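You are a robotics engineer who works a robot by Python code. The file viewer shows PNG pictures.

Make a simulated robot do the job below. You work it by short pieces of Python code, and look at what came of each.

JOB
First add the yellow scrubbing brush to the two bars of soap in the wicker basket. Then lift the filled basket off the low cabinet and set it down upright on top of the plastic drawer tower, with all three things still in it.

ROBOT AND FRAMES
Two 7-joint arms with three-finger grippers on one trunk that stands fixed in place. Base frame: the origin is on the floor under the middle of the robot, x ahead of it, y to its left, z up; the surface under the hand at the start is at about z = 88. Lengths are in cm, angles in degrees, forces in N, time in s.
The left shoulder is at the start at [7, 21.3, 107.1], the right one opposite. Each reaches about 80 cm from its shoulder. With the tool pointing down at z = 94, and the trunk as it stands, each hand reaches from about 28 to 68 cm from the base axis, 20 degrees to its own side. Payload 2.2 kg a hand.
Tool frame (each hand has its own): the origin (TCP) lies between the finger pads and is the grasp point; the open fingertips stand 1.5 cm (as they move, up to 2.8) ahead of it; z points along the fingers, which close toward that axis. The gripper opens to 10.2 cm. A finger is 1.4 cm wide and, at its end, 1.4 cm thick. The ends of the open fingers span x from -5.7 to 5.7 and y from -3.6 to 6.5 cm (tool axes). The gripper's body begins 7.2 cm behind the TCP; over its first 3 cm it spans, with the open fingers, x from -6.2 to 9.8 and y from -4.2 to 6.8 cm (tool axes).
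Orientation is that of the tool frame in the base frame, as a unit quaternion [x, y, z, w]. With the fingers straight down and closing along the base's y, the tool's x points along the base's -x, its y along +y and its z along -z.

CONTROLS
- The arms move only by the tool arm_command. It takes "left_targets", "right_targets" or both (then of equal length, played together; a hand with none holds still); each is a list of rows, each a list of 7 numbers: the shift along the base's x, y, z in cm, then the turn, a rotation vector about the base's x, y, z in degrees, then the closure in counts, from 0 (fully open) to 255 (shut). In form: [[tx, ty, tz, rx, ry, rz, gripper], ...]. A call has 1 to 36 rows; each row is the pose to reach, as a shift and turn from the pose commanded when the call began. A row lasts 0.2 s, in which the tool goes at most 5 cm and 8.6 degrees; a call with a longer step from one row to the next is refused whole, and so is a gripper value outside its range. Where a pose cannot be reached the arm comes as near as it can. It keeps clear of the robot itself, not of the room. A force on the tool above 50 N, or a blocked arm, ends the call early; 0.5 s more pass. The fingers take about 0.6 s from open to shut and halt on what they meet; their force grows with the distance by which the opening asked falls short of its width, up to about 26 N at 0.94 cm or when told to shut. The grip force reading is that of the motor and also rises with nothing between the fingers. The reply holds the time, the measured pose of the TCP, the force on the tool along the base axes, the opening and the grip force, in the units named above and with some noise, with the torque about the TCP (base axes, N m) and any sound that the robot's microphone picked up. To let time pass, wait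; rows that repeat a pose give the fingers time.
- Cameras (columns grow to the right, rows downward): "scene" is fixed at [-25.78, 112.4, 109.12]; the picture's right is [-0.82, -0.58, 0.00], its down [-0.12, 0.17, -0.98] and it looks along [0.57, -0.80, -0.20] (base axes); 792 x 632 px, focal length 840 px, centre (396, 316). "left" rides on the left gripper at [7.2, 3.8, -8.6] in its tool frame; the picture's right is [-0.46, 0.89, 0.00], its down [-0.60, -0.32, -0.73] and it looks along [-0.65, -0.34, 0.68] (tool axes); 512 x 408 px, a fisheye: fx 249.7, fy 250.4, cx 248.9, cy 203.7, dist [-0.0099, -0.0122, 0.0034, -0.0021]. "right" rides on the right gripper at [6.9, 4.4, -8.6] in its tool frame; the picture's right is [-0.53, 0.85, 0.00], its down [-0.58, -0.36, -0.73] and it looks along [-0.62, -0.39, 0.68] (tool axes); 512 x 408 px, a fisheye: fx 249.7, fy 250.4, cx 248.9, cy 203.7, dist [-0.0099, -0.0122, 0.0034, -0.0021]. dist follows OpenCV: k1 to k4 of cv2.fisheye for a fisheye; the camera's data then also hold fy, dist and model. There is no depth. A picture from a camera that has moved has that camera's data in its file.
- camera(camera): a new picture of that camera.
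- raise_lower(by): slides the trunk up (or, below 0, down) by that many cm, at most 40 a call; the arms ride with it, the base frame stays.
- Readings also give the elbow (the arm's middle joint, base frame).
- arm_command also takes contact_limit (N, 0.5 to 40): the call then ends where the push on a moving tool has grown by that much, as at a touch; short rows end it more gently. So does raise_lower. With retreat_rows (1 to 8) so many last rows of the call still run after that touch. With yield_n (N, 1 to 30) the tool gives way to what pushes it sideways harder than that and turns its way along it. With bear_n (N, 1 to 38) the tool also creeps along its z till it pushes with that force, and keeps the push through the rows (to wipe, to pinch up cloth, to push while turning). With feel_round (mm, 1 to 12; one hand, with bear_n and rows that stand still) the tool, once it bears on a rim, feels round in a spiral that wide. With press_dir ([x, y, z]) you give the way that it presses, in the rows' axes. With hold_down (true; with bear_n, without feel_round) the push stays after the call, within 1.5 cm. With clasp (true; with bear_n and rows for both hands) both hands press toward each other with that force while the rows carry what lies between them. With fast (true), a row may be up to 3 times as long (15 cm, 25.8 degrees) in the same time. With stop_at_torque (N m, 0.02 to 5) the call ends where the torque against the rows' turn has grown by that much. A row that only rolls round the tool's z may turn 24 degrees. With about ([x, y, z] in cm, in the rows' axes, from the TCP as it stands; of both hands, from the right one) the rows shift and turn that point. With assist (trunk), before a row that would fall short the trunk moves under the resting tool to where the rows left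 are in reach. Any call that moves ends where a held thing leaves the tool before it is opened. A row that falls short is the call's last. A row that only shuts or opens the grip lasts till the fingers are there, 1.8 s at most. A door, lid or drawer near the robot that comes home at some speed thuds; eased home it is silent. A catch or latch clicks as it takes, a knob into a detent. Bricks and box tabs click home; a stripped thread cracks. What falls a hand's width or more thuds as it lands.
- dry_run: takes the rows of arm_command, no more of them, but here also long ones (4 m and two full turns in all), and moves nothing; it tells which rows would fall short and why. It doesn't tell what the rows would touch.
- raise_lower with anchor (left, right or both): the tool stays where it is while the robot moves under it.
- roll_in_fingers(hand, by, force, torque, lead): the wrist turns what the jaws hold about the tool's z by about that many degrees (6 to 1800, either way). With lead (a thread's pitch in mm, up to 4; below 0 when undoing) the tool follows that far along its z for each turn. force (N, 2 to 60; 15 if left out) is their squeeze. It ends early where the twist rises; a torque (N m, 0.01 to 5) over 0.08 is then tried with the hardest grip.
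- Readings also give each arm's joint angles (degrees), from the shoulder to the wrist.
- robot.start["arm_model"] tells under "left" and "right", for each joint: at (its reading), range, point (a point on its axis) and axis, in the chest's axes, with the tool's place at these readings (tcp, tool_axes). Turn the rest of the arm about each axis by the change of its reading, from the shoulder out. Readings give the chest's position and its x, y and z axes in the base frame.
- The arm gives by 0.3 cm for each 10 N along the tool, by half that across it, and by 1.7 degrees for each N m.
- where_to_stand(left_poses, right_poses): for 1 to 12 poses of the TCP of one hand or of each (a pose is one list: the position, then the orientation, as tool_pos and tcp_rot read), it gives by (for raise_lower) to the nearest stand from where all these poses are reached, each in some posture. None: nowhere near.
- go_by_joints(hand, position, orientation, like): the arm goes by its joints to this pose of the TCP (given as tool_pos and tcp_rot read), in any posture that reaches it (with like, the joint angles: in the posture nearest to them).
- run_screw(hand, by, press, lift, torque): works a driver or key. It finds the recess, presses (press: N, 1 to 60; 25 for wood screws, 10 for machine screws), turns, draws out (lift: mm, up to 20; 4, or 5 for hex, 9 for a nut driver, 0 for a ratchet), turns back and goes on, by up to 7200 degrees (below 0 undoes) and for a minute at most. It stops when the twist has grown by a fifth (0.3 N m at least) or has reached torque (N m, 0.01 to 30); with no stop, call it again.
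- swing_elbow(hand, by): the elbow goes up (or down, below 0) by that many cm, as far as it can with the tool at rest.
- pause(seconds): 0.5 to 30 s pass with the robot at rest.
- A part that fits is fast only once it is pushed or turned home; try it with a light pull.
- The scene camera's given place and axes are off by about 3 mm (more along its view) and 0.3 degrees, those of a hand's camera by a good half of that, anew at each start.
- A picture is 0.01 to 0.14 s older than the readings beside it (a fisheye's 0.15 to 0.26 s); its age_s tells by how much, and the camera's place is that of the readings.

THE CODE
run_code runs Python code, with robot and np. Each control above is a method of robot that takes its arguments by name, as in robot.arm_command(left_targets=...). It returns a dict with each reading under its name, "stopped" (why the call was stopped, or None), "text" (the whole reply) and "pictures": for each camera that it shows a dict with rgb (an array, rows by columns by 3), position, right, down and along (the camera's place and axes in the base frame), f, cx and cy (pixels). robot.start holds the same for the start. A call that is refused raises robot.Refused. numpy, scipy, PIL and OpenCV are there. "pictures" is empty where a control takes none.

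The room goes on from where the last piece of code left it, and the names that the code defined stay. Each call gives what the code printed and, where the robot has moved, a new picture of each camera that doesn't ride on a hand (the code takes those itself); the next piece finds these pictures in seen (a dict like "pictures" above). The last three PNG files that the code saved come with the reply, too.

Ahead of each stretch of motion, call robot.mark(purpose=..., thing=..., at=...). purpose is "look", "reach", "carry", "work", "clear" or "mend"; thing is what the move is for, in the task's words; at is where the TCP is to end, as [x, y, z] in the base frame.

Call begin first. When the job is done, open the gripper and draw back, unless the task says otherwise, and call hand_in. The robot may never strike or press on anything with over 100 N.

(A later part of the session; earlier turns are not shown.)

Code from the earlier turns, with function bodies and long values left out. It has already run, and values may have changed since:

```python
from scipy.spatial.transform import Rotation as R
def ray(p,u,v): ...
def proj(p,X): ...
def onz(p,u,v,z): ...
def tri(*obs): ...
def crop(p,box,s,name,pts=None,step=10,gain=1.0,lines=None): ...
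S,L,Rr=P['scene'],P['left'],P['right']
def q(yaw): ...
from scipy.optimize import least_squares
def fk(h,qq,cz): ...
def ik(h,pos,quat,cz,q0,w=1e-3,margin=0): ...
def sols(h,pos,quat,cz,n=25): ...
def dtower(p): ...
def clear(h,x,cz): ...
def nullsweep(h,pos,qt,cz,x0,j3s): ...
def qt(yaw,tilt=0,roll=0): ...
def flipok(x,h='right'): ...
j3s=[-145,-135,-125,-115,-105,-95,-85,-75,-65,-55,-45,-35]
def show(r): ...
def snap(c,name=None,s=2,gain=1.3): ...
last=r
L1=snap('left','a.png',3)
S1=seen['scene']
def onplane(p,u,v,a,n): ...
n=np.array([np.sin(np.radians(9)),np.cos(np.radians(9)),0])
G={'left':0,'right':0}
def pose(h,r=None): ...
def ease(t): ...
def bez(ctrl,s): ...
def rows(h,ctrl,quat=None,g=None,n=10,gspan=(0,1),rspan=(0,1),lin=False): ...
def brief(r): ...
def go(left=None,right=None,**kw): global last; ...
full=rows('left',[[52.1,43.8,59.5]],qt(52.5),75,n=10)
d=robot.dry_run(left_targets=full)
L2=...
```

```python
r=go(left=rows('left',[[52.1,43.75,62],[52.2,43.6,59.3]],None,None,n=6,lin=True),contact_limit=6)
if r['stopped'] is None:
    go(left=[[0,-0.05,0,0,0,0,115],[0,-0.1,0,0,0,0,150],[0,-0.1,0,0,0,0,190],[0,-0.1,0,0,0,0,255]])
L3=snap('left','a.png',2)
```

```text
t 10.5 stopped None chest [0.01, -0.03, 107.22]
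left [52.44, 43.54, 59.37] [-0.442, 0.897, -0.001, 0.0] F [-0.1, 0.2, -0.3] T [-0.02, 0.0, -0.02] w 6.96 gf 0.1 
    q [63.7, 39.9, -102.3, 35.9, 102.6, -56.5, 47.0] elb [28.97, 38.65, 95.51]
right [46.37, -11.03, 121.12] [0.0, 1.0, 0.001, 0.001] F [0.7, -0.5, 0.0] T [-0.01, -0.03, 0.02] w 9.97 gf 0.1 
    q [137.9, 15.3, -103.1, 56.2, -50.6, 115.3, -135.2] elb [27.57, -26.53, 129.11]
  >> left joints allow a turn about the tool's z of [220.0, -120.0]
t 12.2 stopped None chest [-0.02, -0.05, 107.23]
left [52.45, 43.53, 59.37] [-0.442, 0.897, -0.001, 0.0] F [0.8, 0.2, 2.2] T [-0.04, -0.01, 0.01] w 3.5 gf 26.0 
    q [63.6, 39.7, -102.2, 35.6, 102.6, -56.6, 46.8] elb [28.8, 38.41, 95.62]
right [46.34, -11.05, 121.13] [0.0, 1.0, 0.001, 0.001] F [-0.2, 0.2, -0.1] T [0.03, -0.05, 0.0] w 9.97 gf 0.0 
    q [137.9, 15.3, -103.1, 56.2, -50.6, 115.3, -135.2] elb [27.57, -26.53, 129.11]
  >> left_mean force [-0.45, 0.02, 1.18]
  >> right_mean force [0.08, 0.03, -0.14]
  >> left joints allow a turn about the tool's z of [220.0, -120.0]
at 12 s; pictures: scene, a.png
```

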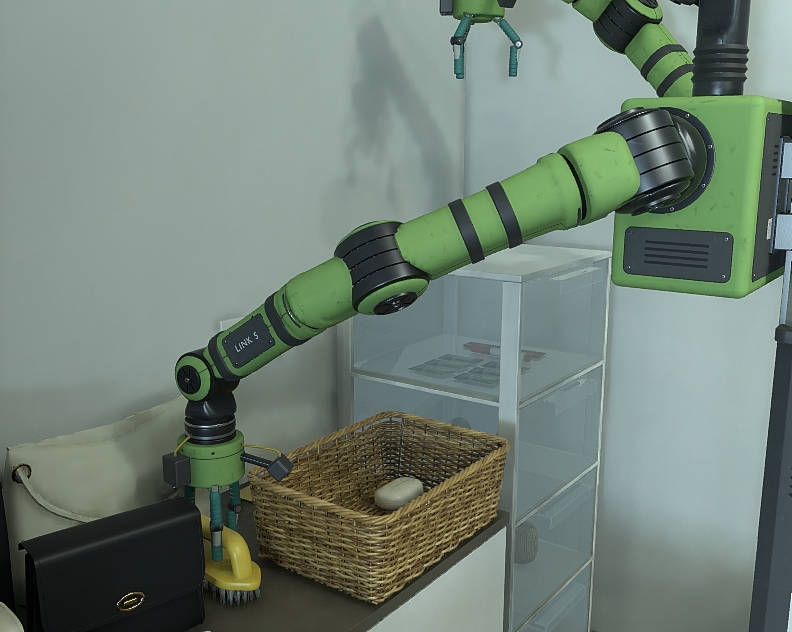

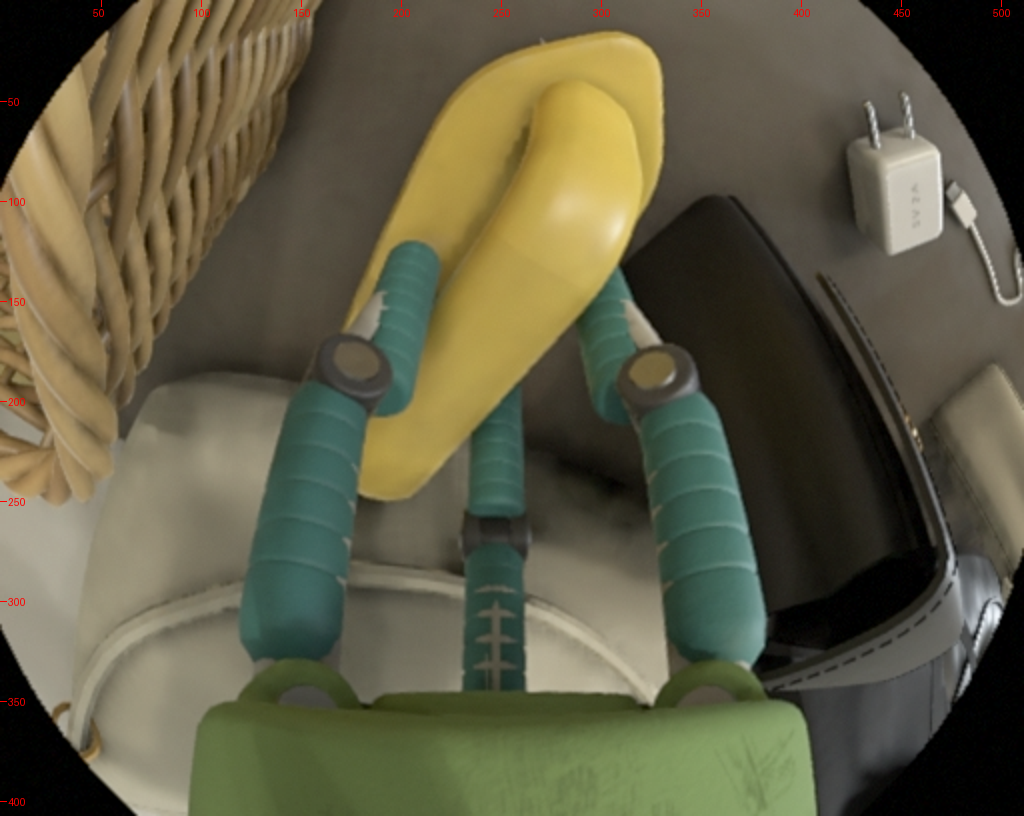

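```python
robot.mark(purpose='carry',thing='yellow scrubbing brush',at=[42.9,25.3,60])
r=robot.raise_lower(by=17.8,anchor='right'); last=r; brief(r)
if r['stopped'] is None and r['left_gripper_width']>3 and r['left_tool_pos'][2]>75:
    p=pose('left')[0]
    rw=rows('left',[[45,29,p[2]],[42.9,25.3,p[2]],[42.9,25.3,73]],qt(60),None,n=11)
    chk=rw+[list(np.array([42.9,25.3,59.5])-p)+rw[-1][3:]]
    d=robot.dry_run(left_targets=chk); print(d['text'])
    if 'every row' in d['text']:
        go(left=rw)
L4=snap('left','a.png',2)
```

```text
t 15.4 stopped None chest [0.03, 0.03, 124.87]
left [52.2, 43.43, 77.01] [-0.442, 0.897, -0.001, 0.0] F [-0.3, -0.1, 0.2] T [0.0, 0.0, -0.01] w 3.5 gf 25.3 
    q [64.3, 39.5, -105.0, 35.6, 104.9, -55.7, 46.6] elb [29.17, 38.56, 113.45]
right [46.43, -10.87, 120.82] [0.0, 1.0, 0.001, 0.001] F [0.5, -0.4, 0.7] T [0.01, 0.01, -0.03] w 9.97 gf 0.1 
    q [127.3, 28.6, -109.0, 92.5, -57.9, 89.5, -121.7] elb [29.71, -33.43, 141.14]
every row is in reach
t 18.1 stopped None chest [-0.06, -0.05, 125.01]
left [42.99, 25.36, 73.04] [-0.5, 0.866, 0.0, 0.002] F [0.0, -0.7, -1.6] T [0.02, 0.02, 0.0] w 3.5 gf 25.1 
    q [66.1, 41.4, -116.5, 82.7, 72.3, -47.0, 112.8] elb [28.59, 39.22, 113.81]
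right [46.43, -10.91, 120.97] [0.0, 1.0, 0.001, 0.001] F [1.2, 0.3, 0.3] T [0.03, 0.0, 0.03] w 9.97 gf 0.0 
    q [127.3, 28.6, -109.0, 92.5, -57.9, 89.4, -121.6] elb [29.65, -33.53, 141.01]
  >> left joints allow a turn about the tool's z of [290.0, -60.0]
at 18 s; pictures: scene, a.png
```

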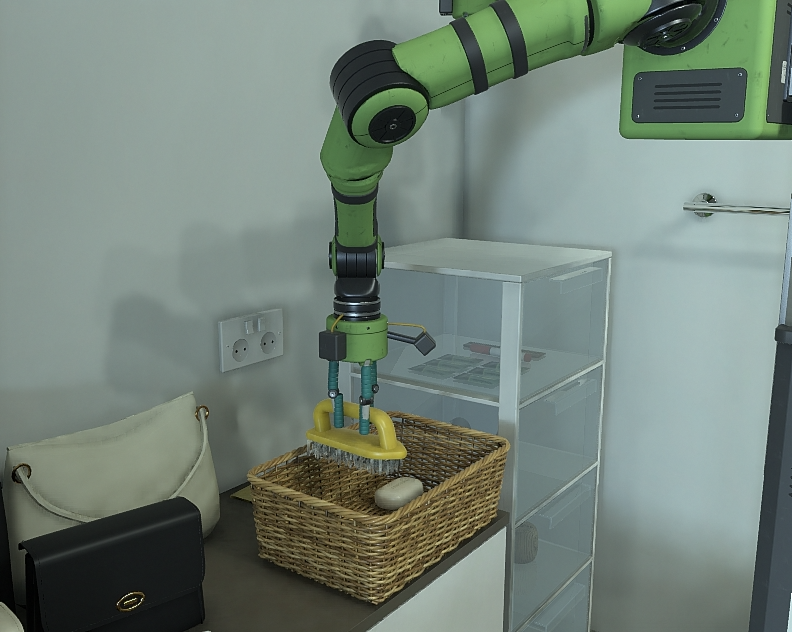

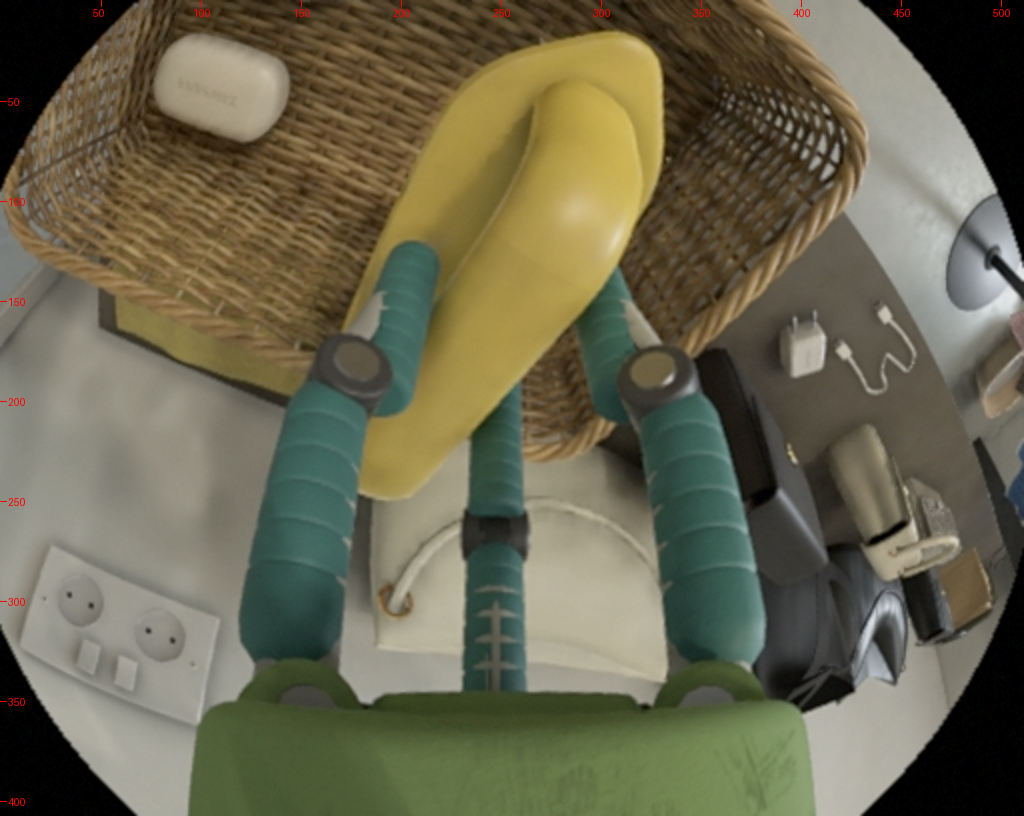

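```python
S4=seen['scene']
print('brush ends',onplane(S4,307,436,[0,26.7,0],np.array([0,1,0])).round(1),onplane(S4,405,452,[0,24.2,0],np.array([0,1,0])).round(1))
def rim(c,n=400):
    cx,cy,z,a,b,rr,yaw=c; pts=[]
    for k,(sx,sy) in enumerate([(1,1),(-1,1),(-1,-1),(1,-1)]):
        for t in np.linspace(k*90,k*90+90,7): pts.append([sx*(a-rr)+rr*np.cos(np.radians(t)),sy*(b-rr)+rr*np.sin(np.radians(t)),0])
    pts.append(pts[0])
    return R.from_euler('z',yaw,degrees=True).apply(pts)+[cx,cy,z]
def sd(c,X):
    cx,cy,z,a,b,rr,yaw=c
    v=np.abs(R.from_euler('z',-yaw,degrees=True).apply(X-[cx,cy,z])[:2])-[a-rr,b-rr]
    return np.linalg.norm(np.maximum(v,0))+min(max(v),0)-rr
obs=[(S,u,v) for u,v in [(270,462),(300,450),(340,431),(380,415),(410,416),(450,426),(490,437),(490,454),(460,473),(420,499),(380,519),(340,509),(300,495),(265,482)]]
obs+=[(L,u,v) for u,v in [(125,59),(150,39),(175,20),(200,4),(226,11),(240,33),(255,57),(250,82.5),(225,94),(200,106.5),(175,121),(120,85),(130,96)]]
obs+=[(L2,u,v) for u,v in [(155,2),(141,52),(129,97),(90,120),(30,105)]]
obs+=[(L1,u,v) for u,v in [(189,34),(178,58),(150,73),(100,63.5),(50,54.5)]]
obs+=[(L4,u,v) for u,v in [(50,136),(100,161),(150,180),(355,164),(385,131),(415,100),(428,73),(410,39),(390,14),(275,223),(6,100)]]
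def f(c):
    out=[]
    for p,u,v in obs:
        X=onz(p,u,v,c[2]); o,d=ray(p,u,v)
        out.append(sd(c,X)*abs(d[2])/(0.1+0.005*np.linalg.norm(X-o)))
    return out
s=least_squares(f,[42,19.4,64,12,17,3,0],loss='soft_l1'); RIM=s.x; print(RIM,np.round(s.fun,1))
crop(S4,(230,380,530,620),4,'a.png',step=20,lines=[rim(RIM)])
crop(L4,(0,0,450,250),3,'b.png',step=50,lines=[rim(RIM)])
crop(L,(100,0,280,150),6,'c.png',lines=[rim(RIM)])
```

```text
brush ends [50.7 26.7 67.7] [35.4 24.2 67.9]
[42.24 19.07 63.88 12.02 17.16  3.32  0.12] [ 0.3  0.2  0.3  0.2  0.2  0.  -0.3 -0.2 -0.2 -0.   0.4  0.2 -0.  -0.3 -0.1 -0.1  0.5  0.8  1.1  1.3  1.7  0.  -0.4 -0.9 -0.8 -0.4 -0.9 -0.9 -0.3 -0.3 -0.3
 -0.2  1.   0.3  0.3  0.6 -0.1 -0.1  1.1  0.2  0.7 -0.6 -0.9 -0.1 -0.5  0.  -0.5  1.8]
at 18 s; pictures: a.png, b.png, c.png
```

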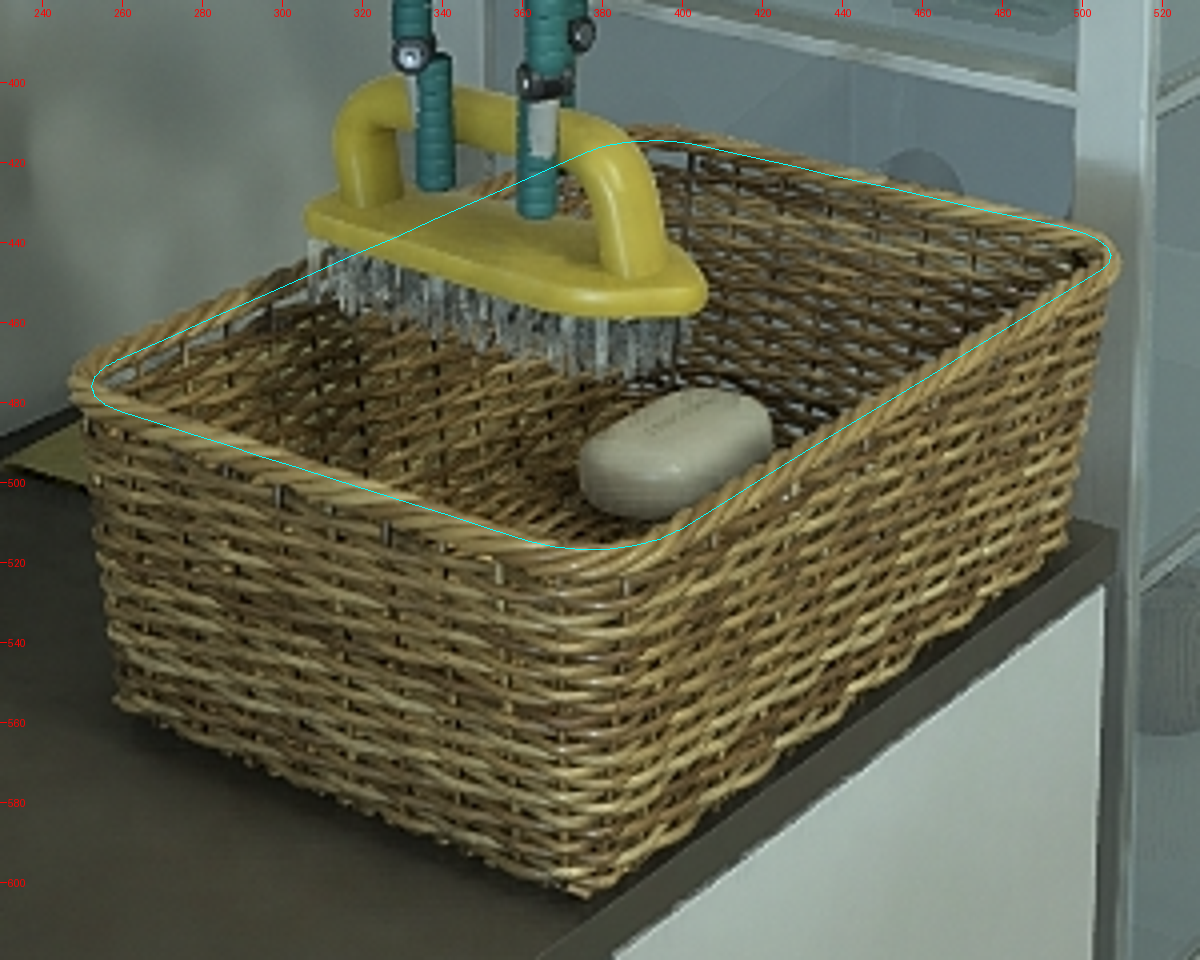

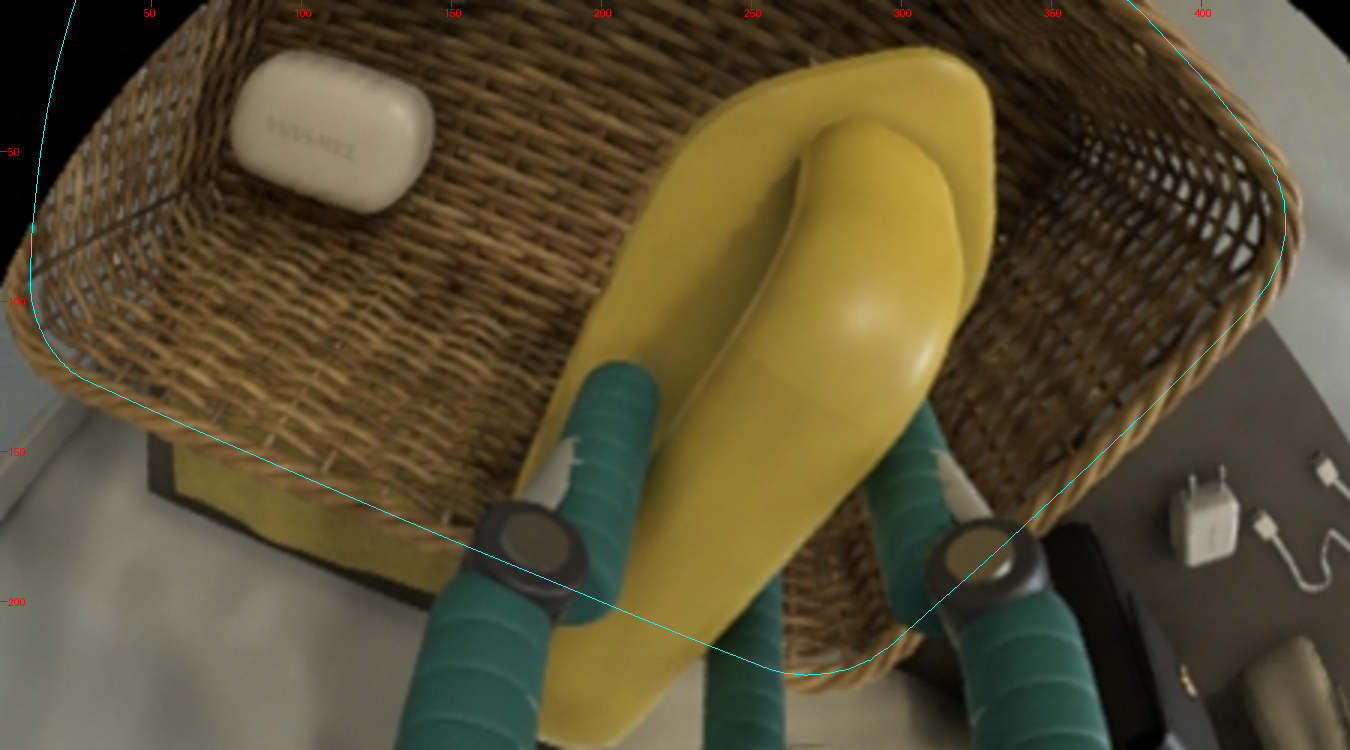

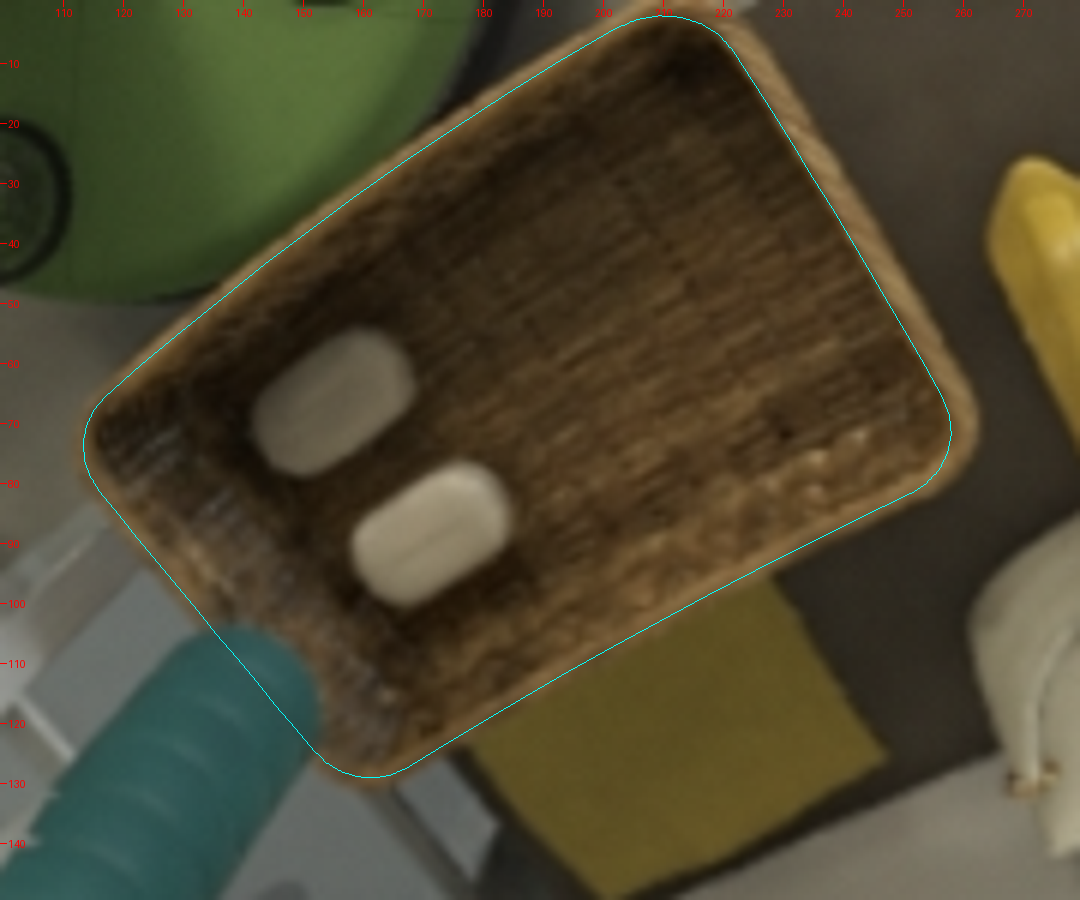

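```python
go(left=rows('left',[[42.4,25.3,62.2]],None,None,n=5))
r=go(left=[[0,0,-0.45*i,0,0,0,255] for i in range(1,9)],contact_limit=3)
L5=snap('left','a.png',2)
```

```text
t 19.7 stopped None chest [-0.06, -0.04, 124.98]
left [42.36, 25.39, 62.17] [-0.5, 0.866, -0.001, 0.001] F [0.4, 0.6, -1.1] T [0.01, -0.02, -0.03] w 3.5 gf 25.4 
    q [50.5, 27.4, -114.3, 52.4, 80.8, -36.1, 97.9] elb [27.88, 32.79, 106.31]
right [46.43, -10.9, 120.99] [0.0, 1.0, 0.001, 0.001] F [0.1, 0.7, 0.6] T [0.04, 0.0, -0.02] w 9.97 gf 0.1 
    q [127.3, 28.6, -109.0, 92.5, -57.9, 89.5, -121.7] elb [29.5, -33.44, 141.16]
  >> left joints allow a turn about the tool's z of [270.0, -70.0]
t 21.5 stopped stopped in row 6 (left hand): the force on the tool changed by as much as was asked; the commanded pose now lies on the row's line, as far along as the tool got chest [0.04, -0.0, 124.92]
left [42.5, 25.17, 60.35] [-0.5, 0.866, -0.002, 0.003] F [-0.9, 0.9, 0.7] T [-0.06, -0.18, -0.03] w 3.5 gf 25.0 
    q [47.0, 23.9, -111.7, 44.4, 83.6, -35.0, 92.1] elb [27.22, 30.95, 104.74]
right [46.5, -10.95, 121.0] [0.0, 1.0, 0.001, 0.0] F [-0.4, -0.1, -0.5] T [0.03, 0.01, -0.01] w 9.97 gf 0.1 
    q [127.3, 28.6, -109.0, 92.5, -57.9, 89.5, -121.7] elb [29.75, -33.37, 141.09]
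  >> left joints allow a turn about the tool's z of [260.0, -80.0]
  >> stopped in row 6 (left hand) the force on the tool changed by as much as was asked; the commanded pose now lies on the row's line, as far along as the tool got
at 22 s; pictures: scene, a.png
```

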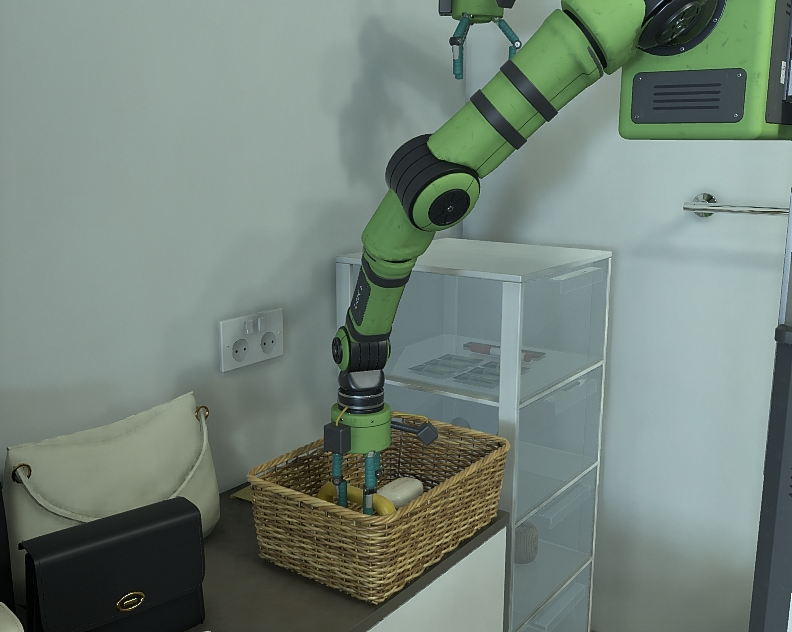

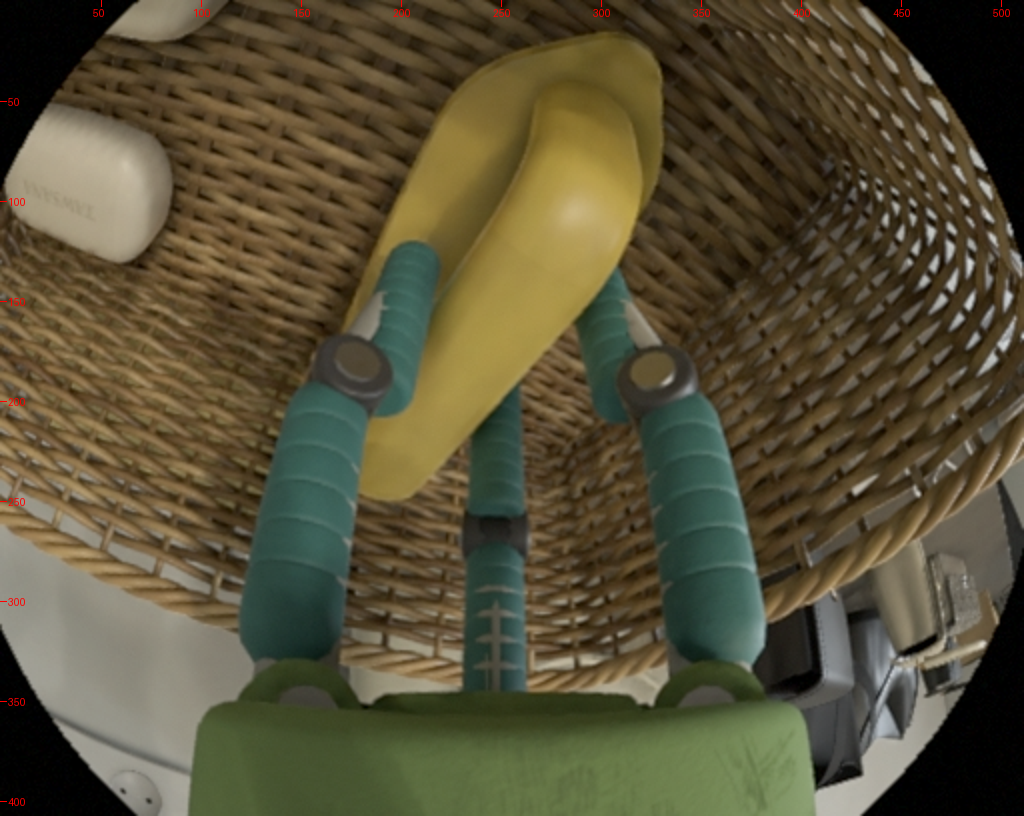

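```python
R1=snap('right','a.png',2)
print('corner',onplane(S,465,100,[75.3,0,0],np.array([1,0,0])),onplane(Rr,170,240,[75.3,0,0],np.array([1,0,0])))
print('rail mount',tri((S4,703,204),(Rr,5,122)))
print('socket',tri((S,220,321),(Rr,426,93),(L4,98,362)))
QL=qt(60,20); QR=qt(-60,25)
GL=np.array([45,36.7,63.6]); GR=np.array([39,2.35,63.6])
def wp(h,pts,quat,g=100):
    p0,R0=pose(h); rv=(R.from_quat(quat)*R0.inv()).as_rotvec(degrees=True)
    return [[float(v) for v in np.r_[np.array(p)-p0,rv*k]]+[g] for p,k in pts]
D=[np.array(v) for v in [[0,0,0],[0,0,20],[4,0,41],[8,-23,41],[12.4,-46.6,41],[12.4,-46.6,36],[9,-46.6,46]]]
lw=wp('left',[([42.4,27,69],.2),([42,37,71],1)]+[(GL+d,1) for d in D],QL)
rw=wp('right',[([38,4,103],.5),([35.5,3,72],1)]+[(GR+d,1) for d in D],QR)
print(robot.dry_run(left_targets=lw,right_targets=rw)['text'])
for pos in [[36,4,90],[35,3.5,80],[35.5,3,72],[37,3,68],GR,GR+[0,0,5],GR+[0,0,10],GR+[0,0,20]]:
    o=nullsweep('right',np.array(pos),QR,125,[60,-10,-140,60,-120,50,-5],j3s)
    print(pos,'j4 %3.0f'%o[0][0][3],' '.join('%4.1f%s'%(min(clear('right',x,125)),'*' if ok else '-') for x,ok in o))
```

```text
corner [ 75.3  -56.97 118.12] [ 75.3  -55.6   91.03]
rail mount (array([ 20.89, -55.51,  96.69]), [0.53, 0.53])
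socket (array([73.89, 20.99, 80.76]), [0.11, 0.27, 0.28])
every row is in reach
[36, 4, 90] j4 115 25.7- 25.7- 25.7- 25.7- 25.7- 25.7- 25.7- 25.7- 25.7- 25.7- 25.7- 25.7-
[35, 3.5, 80] j4 103 18.4* 17.9* 16.7* 15.5* 14.6* 13.9- 14.0- 14.8- 15.8- 17.0- 18.0- 18.4-
[35.5, 3, 72] j4  87 12.5* 11.5* 10.6* 10.2* 10.2- 10.6- 11.3- 12.1- 12.9- 13.6- 14.1- 14.2-
[37, 3, 68] j4  75  9.6*  8.7*  8.2*  8.0*  8.3-  8.9-  9.6- 10.5- 11.3- 12.0- 12.6- 12.8-
[39.    2.35 63.6 ] j4  58  6.8*  6.2*  6.1*  6.2*  6.8-  7.5-  8.2-  9.0-  9.6- 10.2- 10.7- 11.0-
[39.    2.35 68.6 ] j4  74  8.9*  8.1*  7.4*  7.0*  7.0*  7.4-  8.0-  8.7-  9.4- 10.1- 10.7- 11.1-
[39.    2.35 73.6 ] j4  87 11.9* 11.2* 10.5*  9.8*  9.3*  9.2-  9.3-  9.8- 10.4- 11.1- 11.8- 12.2-
[39.    2.35 83.6 ] j4 105 18.8* 18.8* 18.6* 17.9* 16.9* 15.9* 14.5* 14.0- 14.6- 15.3- 16.6- 17.9-
at 22 s; pictures: scene, a.png
```

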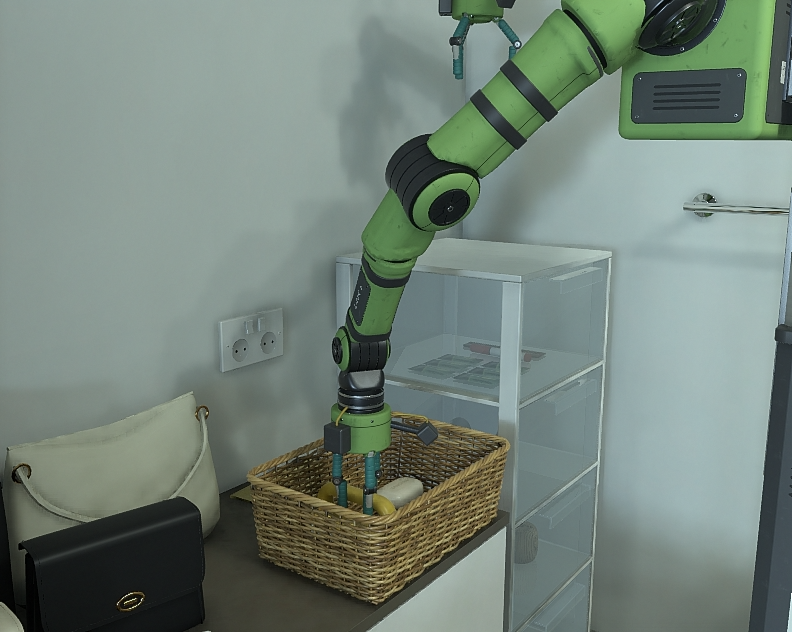

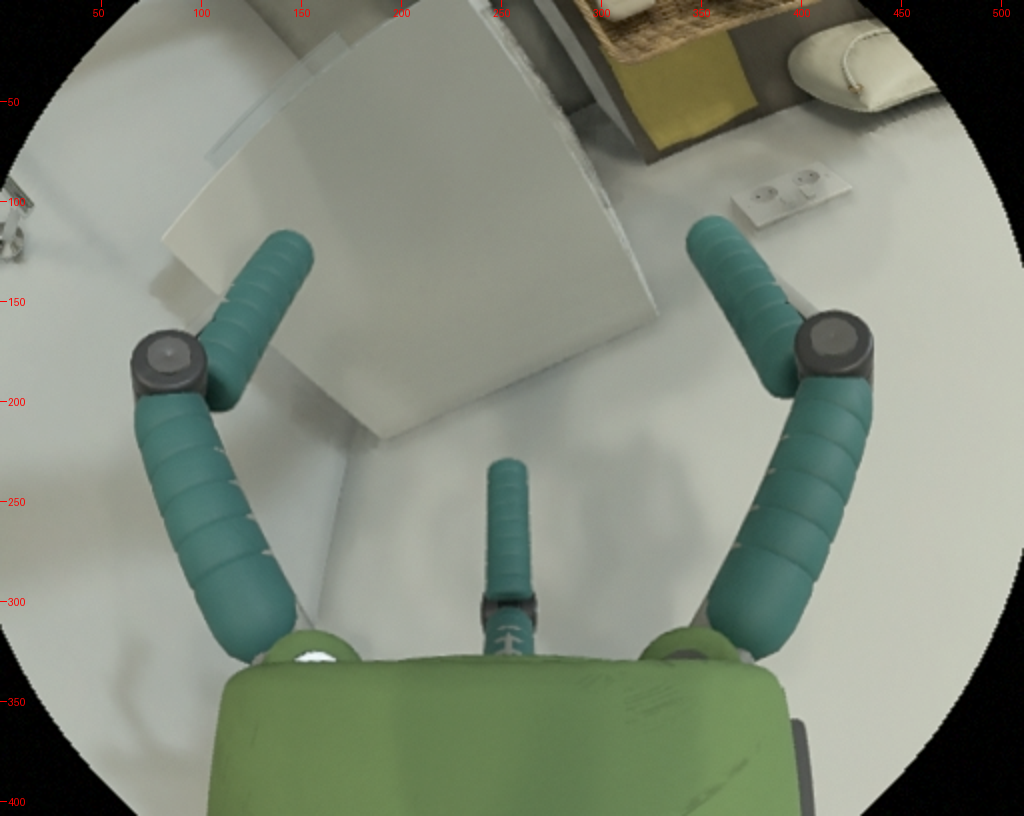

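```python
def maxstep(rw):
    a=np.array([[0]*7]+rw)[:, :6]; d=np.diff(a,axis=0)
    return np.linalg.norm(d[:,:3],axis=1).max().round(2),np.linalg.norm(d[:,3:],axis=1).max().round(2)
robot.mark(purpose='clear',thing='yellow scrubbing brush',at=[42.5,25.6,66.5])
go(left=[[0,0,0,0,0,0,130],[0,0.2,0,0,0,0,90],[0,0.3,0.1,0,0,0,90],[0,0.4,1.5,0,0,0,90],[0,0.4,4,0,0,0,90],[0,0.4,6.2,0,0,0,90]])
robot.mark(purpose='reach',thing='wicker basket',at=[float(v) for v in GR])
lw=rows('left',[[42.5,26,73],[42,36.8,74],[42.8,36.75,69.7]],QL,100,n=20,rspan=(.15,.9))
rw=rows('right',[[42,5,112],[37,3,95],[35.6,2.5,71]],QR,100,n=20,rspan=(0,.85),gspan=(.1,.7))
print(maxstep(lw),maxstep(rw),'min tower dist of TCP',dtower(np.array(rw)[:,:3]+pose('right')[0]).min())
d=robot.dry_run(left_targets=lw,right_targets=rw); print(d['text'])
if 'every row' in d['text'] and last['stopped'] is None:
    go(left=lw,right=rw)
    print(clear('right',np.array(last['right_joint angles']),last['chest position'][2]))
L6=snap('left'); R2=snap('right')
crop(L6,(0,0,512,408),2,'a.png',step=50,lines=[rim(RIM)],gain=1.3); crop(R2,(0,0,512,408),2,'b.png',step=50,lines=[rim(RIM)],gain=1.3)
```

```text
t 23.6 stopped None chest [0.06, -0.01, 124.93]
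left [42.46, 25.77, 66.41] [-0.499, 0.867, 0.003, 0.003] F [1.0, -0.9, -0.2] T [-0.01, 0.0, -0.02] w 6.41 gf 0.0 
    q [56.2, 34.7, -114.0, 67.0, 73.8, -41.1, 106.2] elb [28.27, 36.14, 109.27]
right [46.41, -11.0, 121.07] [0.0, 1.0, 0.001, 0.001] F [0.3, -0.1, 0.0] T [0.0, 0.02, -0.01] w 9.97 gf 0.1 
    q [127.3, 28.6, -109.0, 92.5, -57.9, 89.5, -121.7] elb [29.75, -33.37, 141.09]
  >> left joints allow a turn about the tool's z of [280.0, -70.0]
(np.float64(1.26), np.float64(1.99)) (np.float64(4.16), np.float64(5.68)) min tower dist of TCP 10.3
every row is in reach
t 28.2 stopped None chest [0.05, -0.0, 124.92]
left [42.83, 36.68, 69.96] [-0.494, 0.853, -0.086, 0.146] F [-0.6, -0.8, -0.4] T [-0.03, 0.02, 0.0] w 6.12 gf 0.1 
    q [54.7, 56.0, -113.7, 81.5, 37.9, -24.2, 128.3] elb [21.9, 44.77, 113.14]
right [35.63, 2.68, 70.98] [0.489, 0.845, 0.108, 0.188] F [-0.7, -0.1, -0.2] T [0.02, 0.0, -0.05] w 6.0 gf 0.1 
    q [62.0, -4.1, -134.8, 85.6, -148.5, 63.7, 7.5] elb [32.41, -17.14, 109.02]
  >> left joints allow a turn about the tool's z of [340.0, -160.0]
  >> right joints allow a turn about the tool's z of [180.0, -190.0]
[21.3, 14.6, 10.7]
at 28 s; pictures: scene, a.png, b.png
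```

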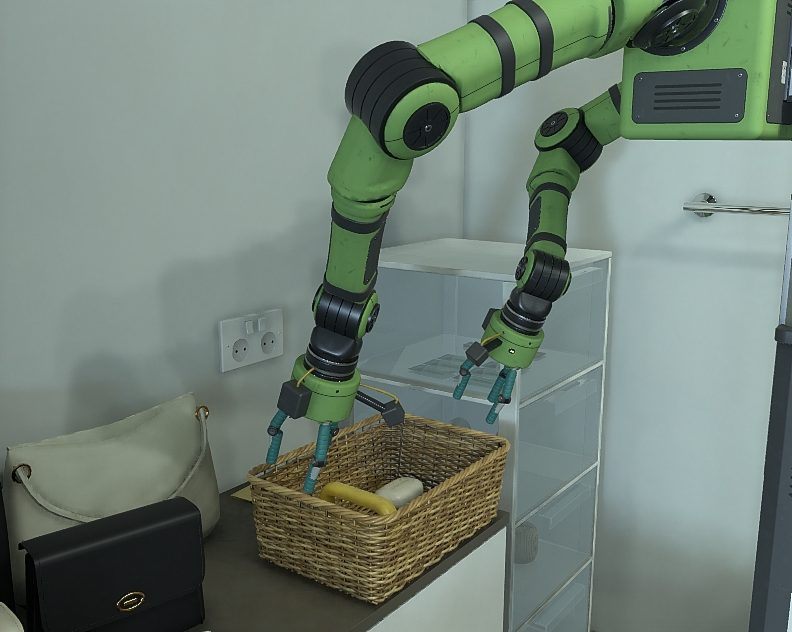

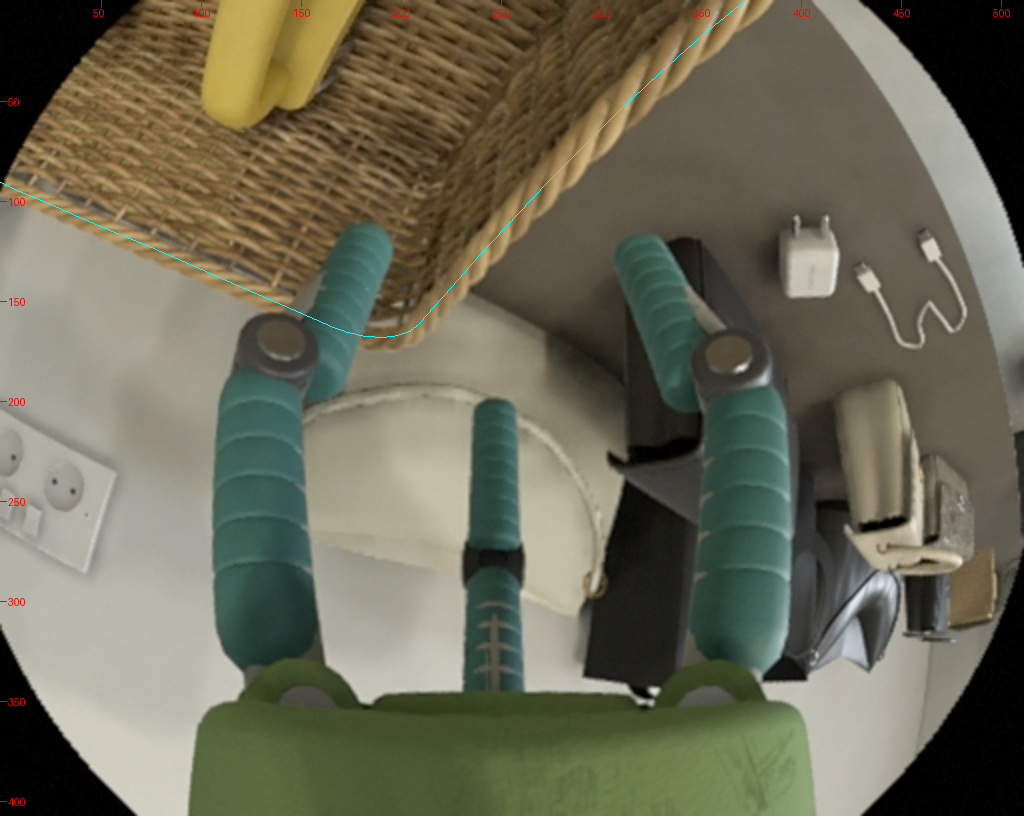

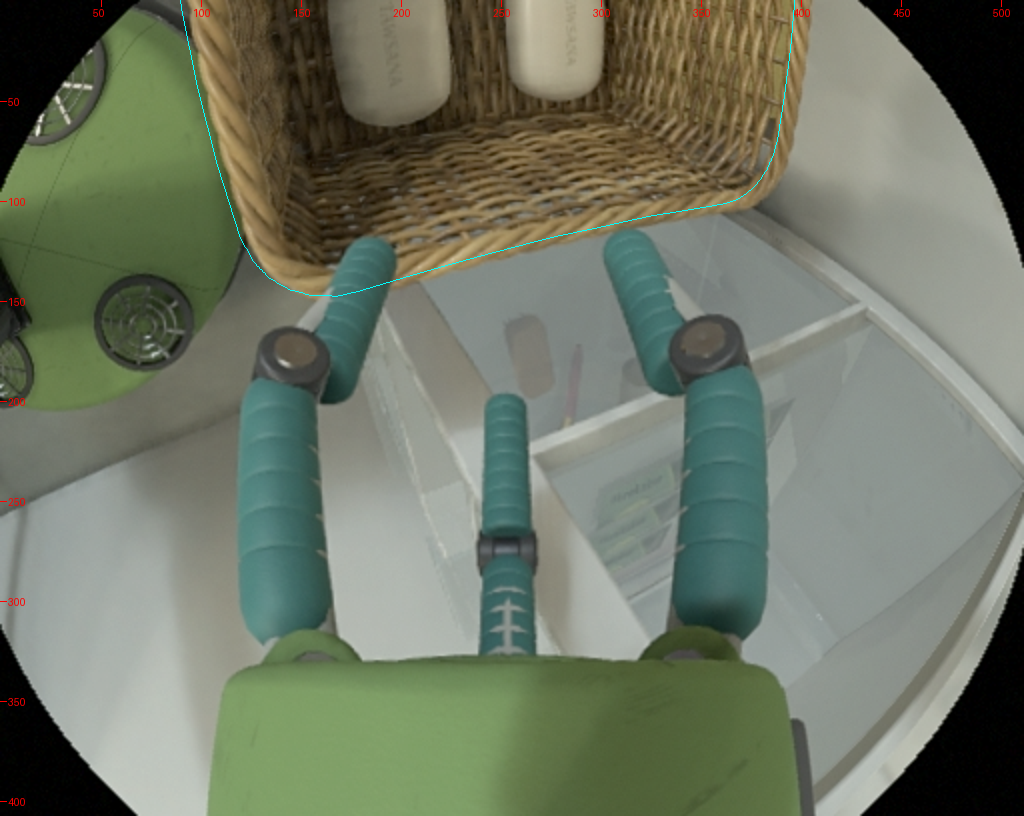

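```python
print([onz(R2,u,v,63.9).round(2) for u,v in [(208,136),(250,124),(300,111.5),(350,103),(108,50),(397,30)]])
print([onz(L6,u,v,63.9).round(2) for u,v in [(360,15),(320,50),(280,89),(240,130),(100,136)]])
print('tower post',tri((S,499,403),(R2,265,225)), tri((S,352,375),(R2,432,153)))
GL=np.array([45.2,36.72,63.5]); GR=np.array([39,2.45,63.5])
lw=wp('left',[(GL+d,1) for d in D],QL,255); rw=wp('right',[(GR+d,1) for d in D],QR,255)
print(robot.dry_run(left_targets=lw,right_targets=rw)['text'])
```

```text
[array([35.63,  1.94, 63.9 ]), array([38.9 ,  1.97, 63.9 ]), array([43.38,  2.04, 63.9 ]), array([49.18,  1.96, 63.9 ]), array([30.7 ,  9.62, 63.9 ]), array([54.75,  9.75, 63.9 ])]
[array([34.73, 36.42, 63.9 ]), array([37.58, 36.41, 63.9 ]), array([41.02, 36.43, 63.9 ]), array([45.67, 36.41, 63.9 ]), array([54.52, 25.88, 63.9 ])]
tower post (array([39.25, -8.91, 65.37]), [0.29, 0.29]) (array([69.87, -7.82, 65.89]), [0.24, 0.24])
every row is in reach
at 28 s; pictures: scene
```

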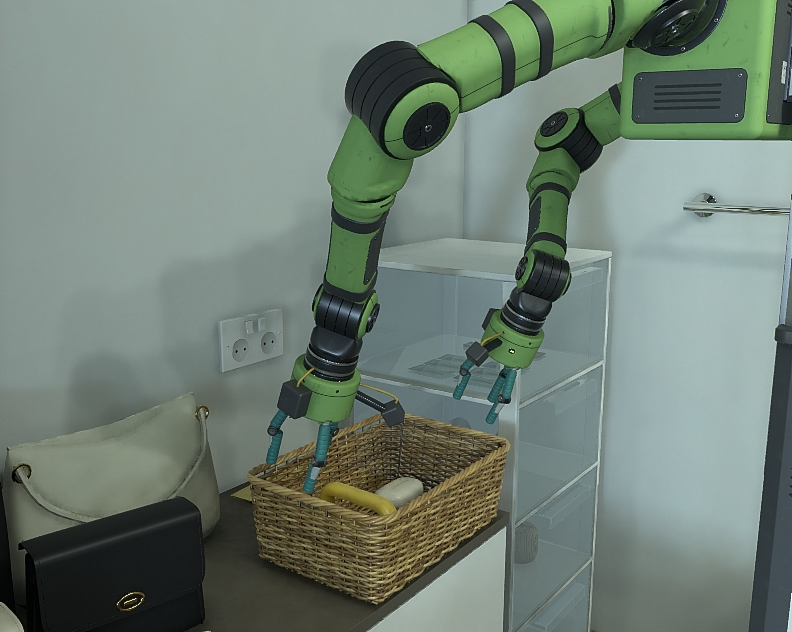

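```python
robot.mark(purpose='reach',thing='wicker basket',at=[float(v) for v in GR])
r=go(left=rows('left',[GL],QL,None,n=6,lin=True),right=rows('right',[GR],QR,None,n=6,lin=True),contact_limit=6)
print(clear('right',np.array(last['right_joint angles']),last['chest position'][2]))
if r['stopped'] is None:
    dl=GL[1]-pose('left')[0][1]; dr=GR[1]-pose('right')[0][1]
    gs=[130,160,185,205,255]
    go(left=[[0,dl,0,0,0,0,g] for g in gs],right=[[0,dr,0,0,0,0,g] for g in gs])
L7=snap('left','a.png'); R3=snap('right','b.png'); S7=snap('scene'); crop(S7,(230,220,620,620),3,'c.png',step=50,gain=1.2)
```

```text
t 32.1 stopped None chest [0.02, -0.08, 124.9]
left [45.25, 36.66, 63.35] [-0.494, 0.852, -0.087, 0.15] F [0.0, 0.0, 0.8] T [0.03, 0.02, -0.01] w 6.12 gf 0.0 
    q [49.7, 40.8, -118.9, 55.8, 50.9, -11.9, 121.6] elb [24.98, 39.19, 108.02]
right [38.94, 2.42, 63.55] [0.489, 0.845, 0.108, 0.187] F [-1.2, 0.3, 0.1] T [0.0, -0.01, 0.0] w 6.0 gf 0.1 
    q [49.7, -7.0, -133.5, 58.2, -150.0, 49.5, -2.9] elb [28.62, -15.35, 104.24]
  >> left joints allow a turn about the tool's z of [360.0, -220.0]
  >> right joints allow a turn about the tool's z of [190.0, -170.0]
[17.6, 9.9, 6.2]
t 34.6 stopped None chest [0.01, -0.08, 124.9]
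left [44.9, 37.09, 63.56] [-0.499, 0.849, -0.099, 0.146] F [3.4, 6.5, -0.9] T [-0.95, 0.06, 0.0] w 1.58 gf 25.4 
    q [50.1, 41.7, -120.1, 56.1, 53.1, -9.6, 120.8] elb [24.82, 39.39, 108.37]
right [39.06, 2.16, 63.48] [0.491, 0.845, 0.118, 0.176] F [-2.8, -7.9, 2.4] T [1.01, 0.26, 0.19] w 1.57 gf 26.2 
    q [50.2, -5.5, -133.3, 59.7, -151.0, 47.7, -1.9] elb [28.51, -16.51, 104.23]
  >> left_mean force [1.07, 2.79, 0.36]
  >> right_mean force [-0.58, -3.64, 1.06]
  >> left joints allow a turn about the tool's z of [360.0, -220.0]
  >> right joints allow a turn about the tool's z of [190.0, -170.0]
at 35 s; pictures: scene, a.png, b.png, c.png
```

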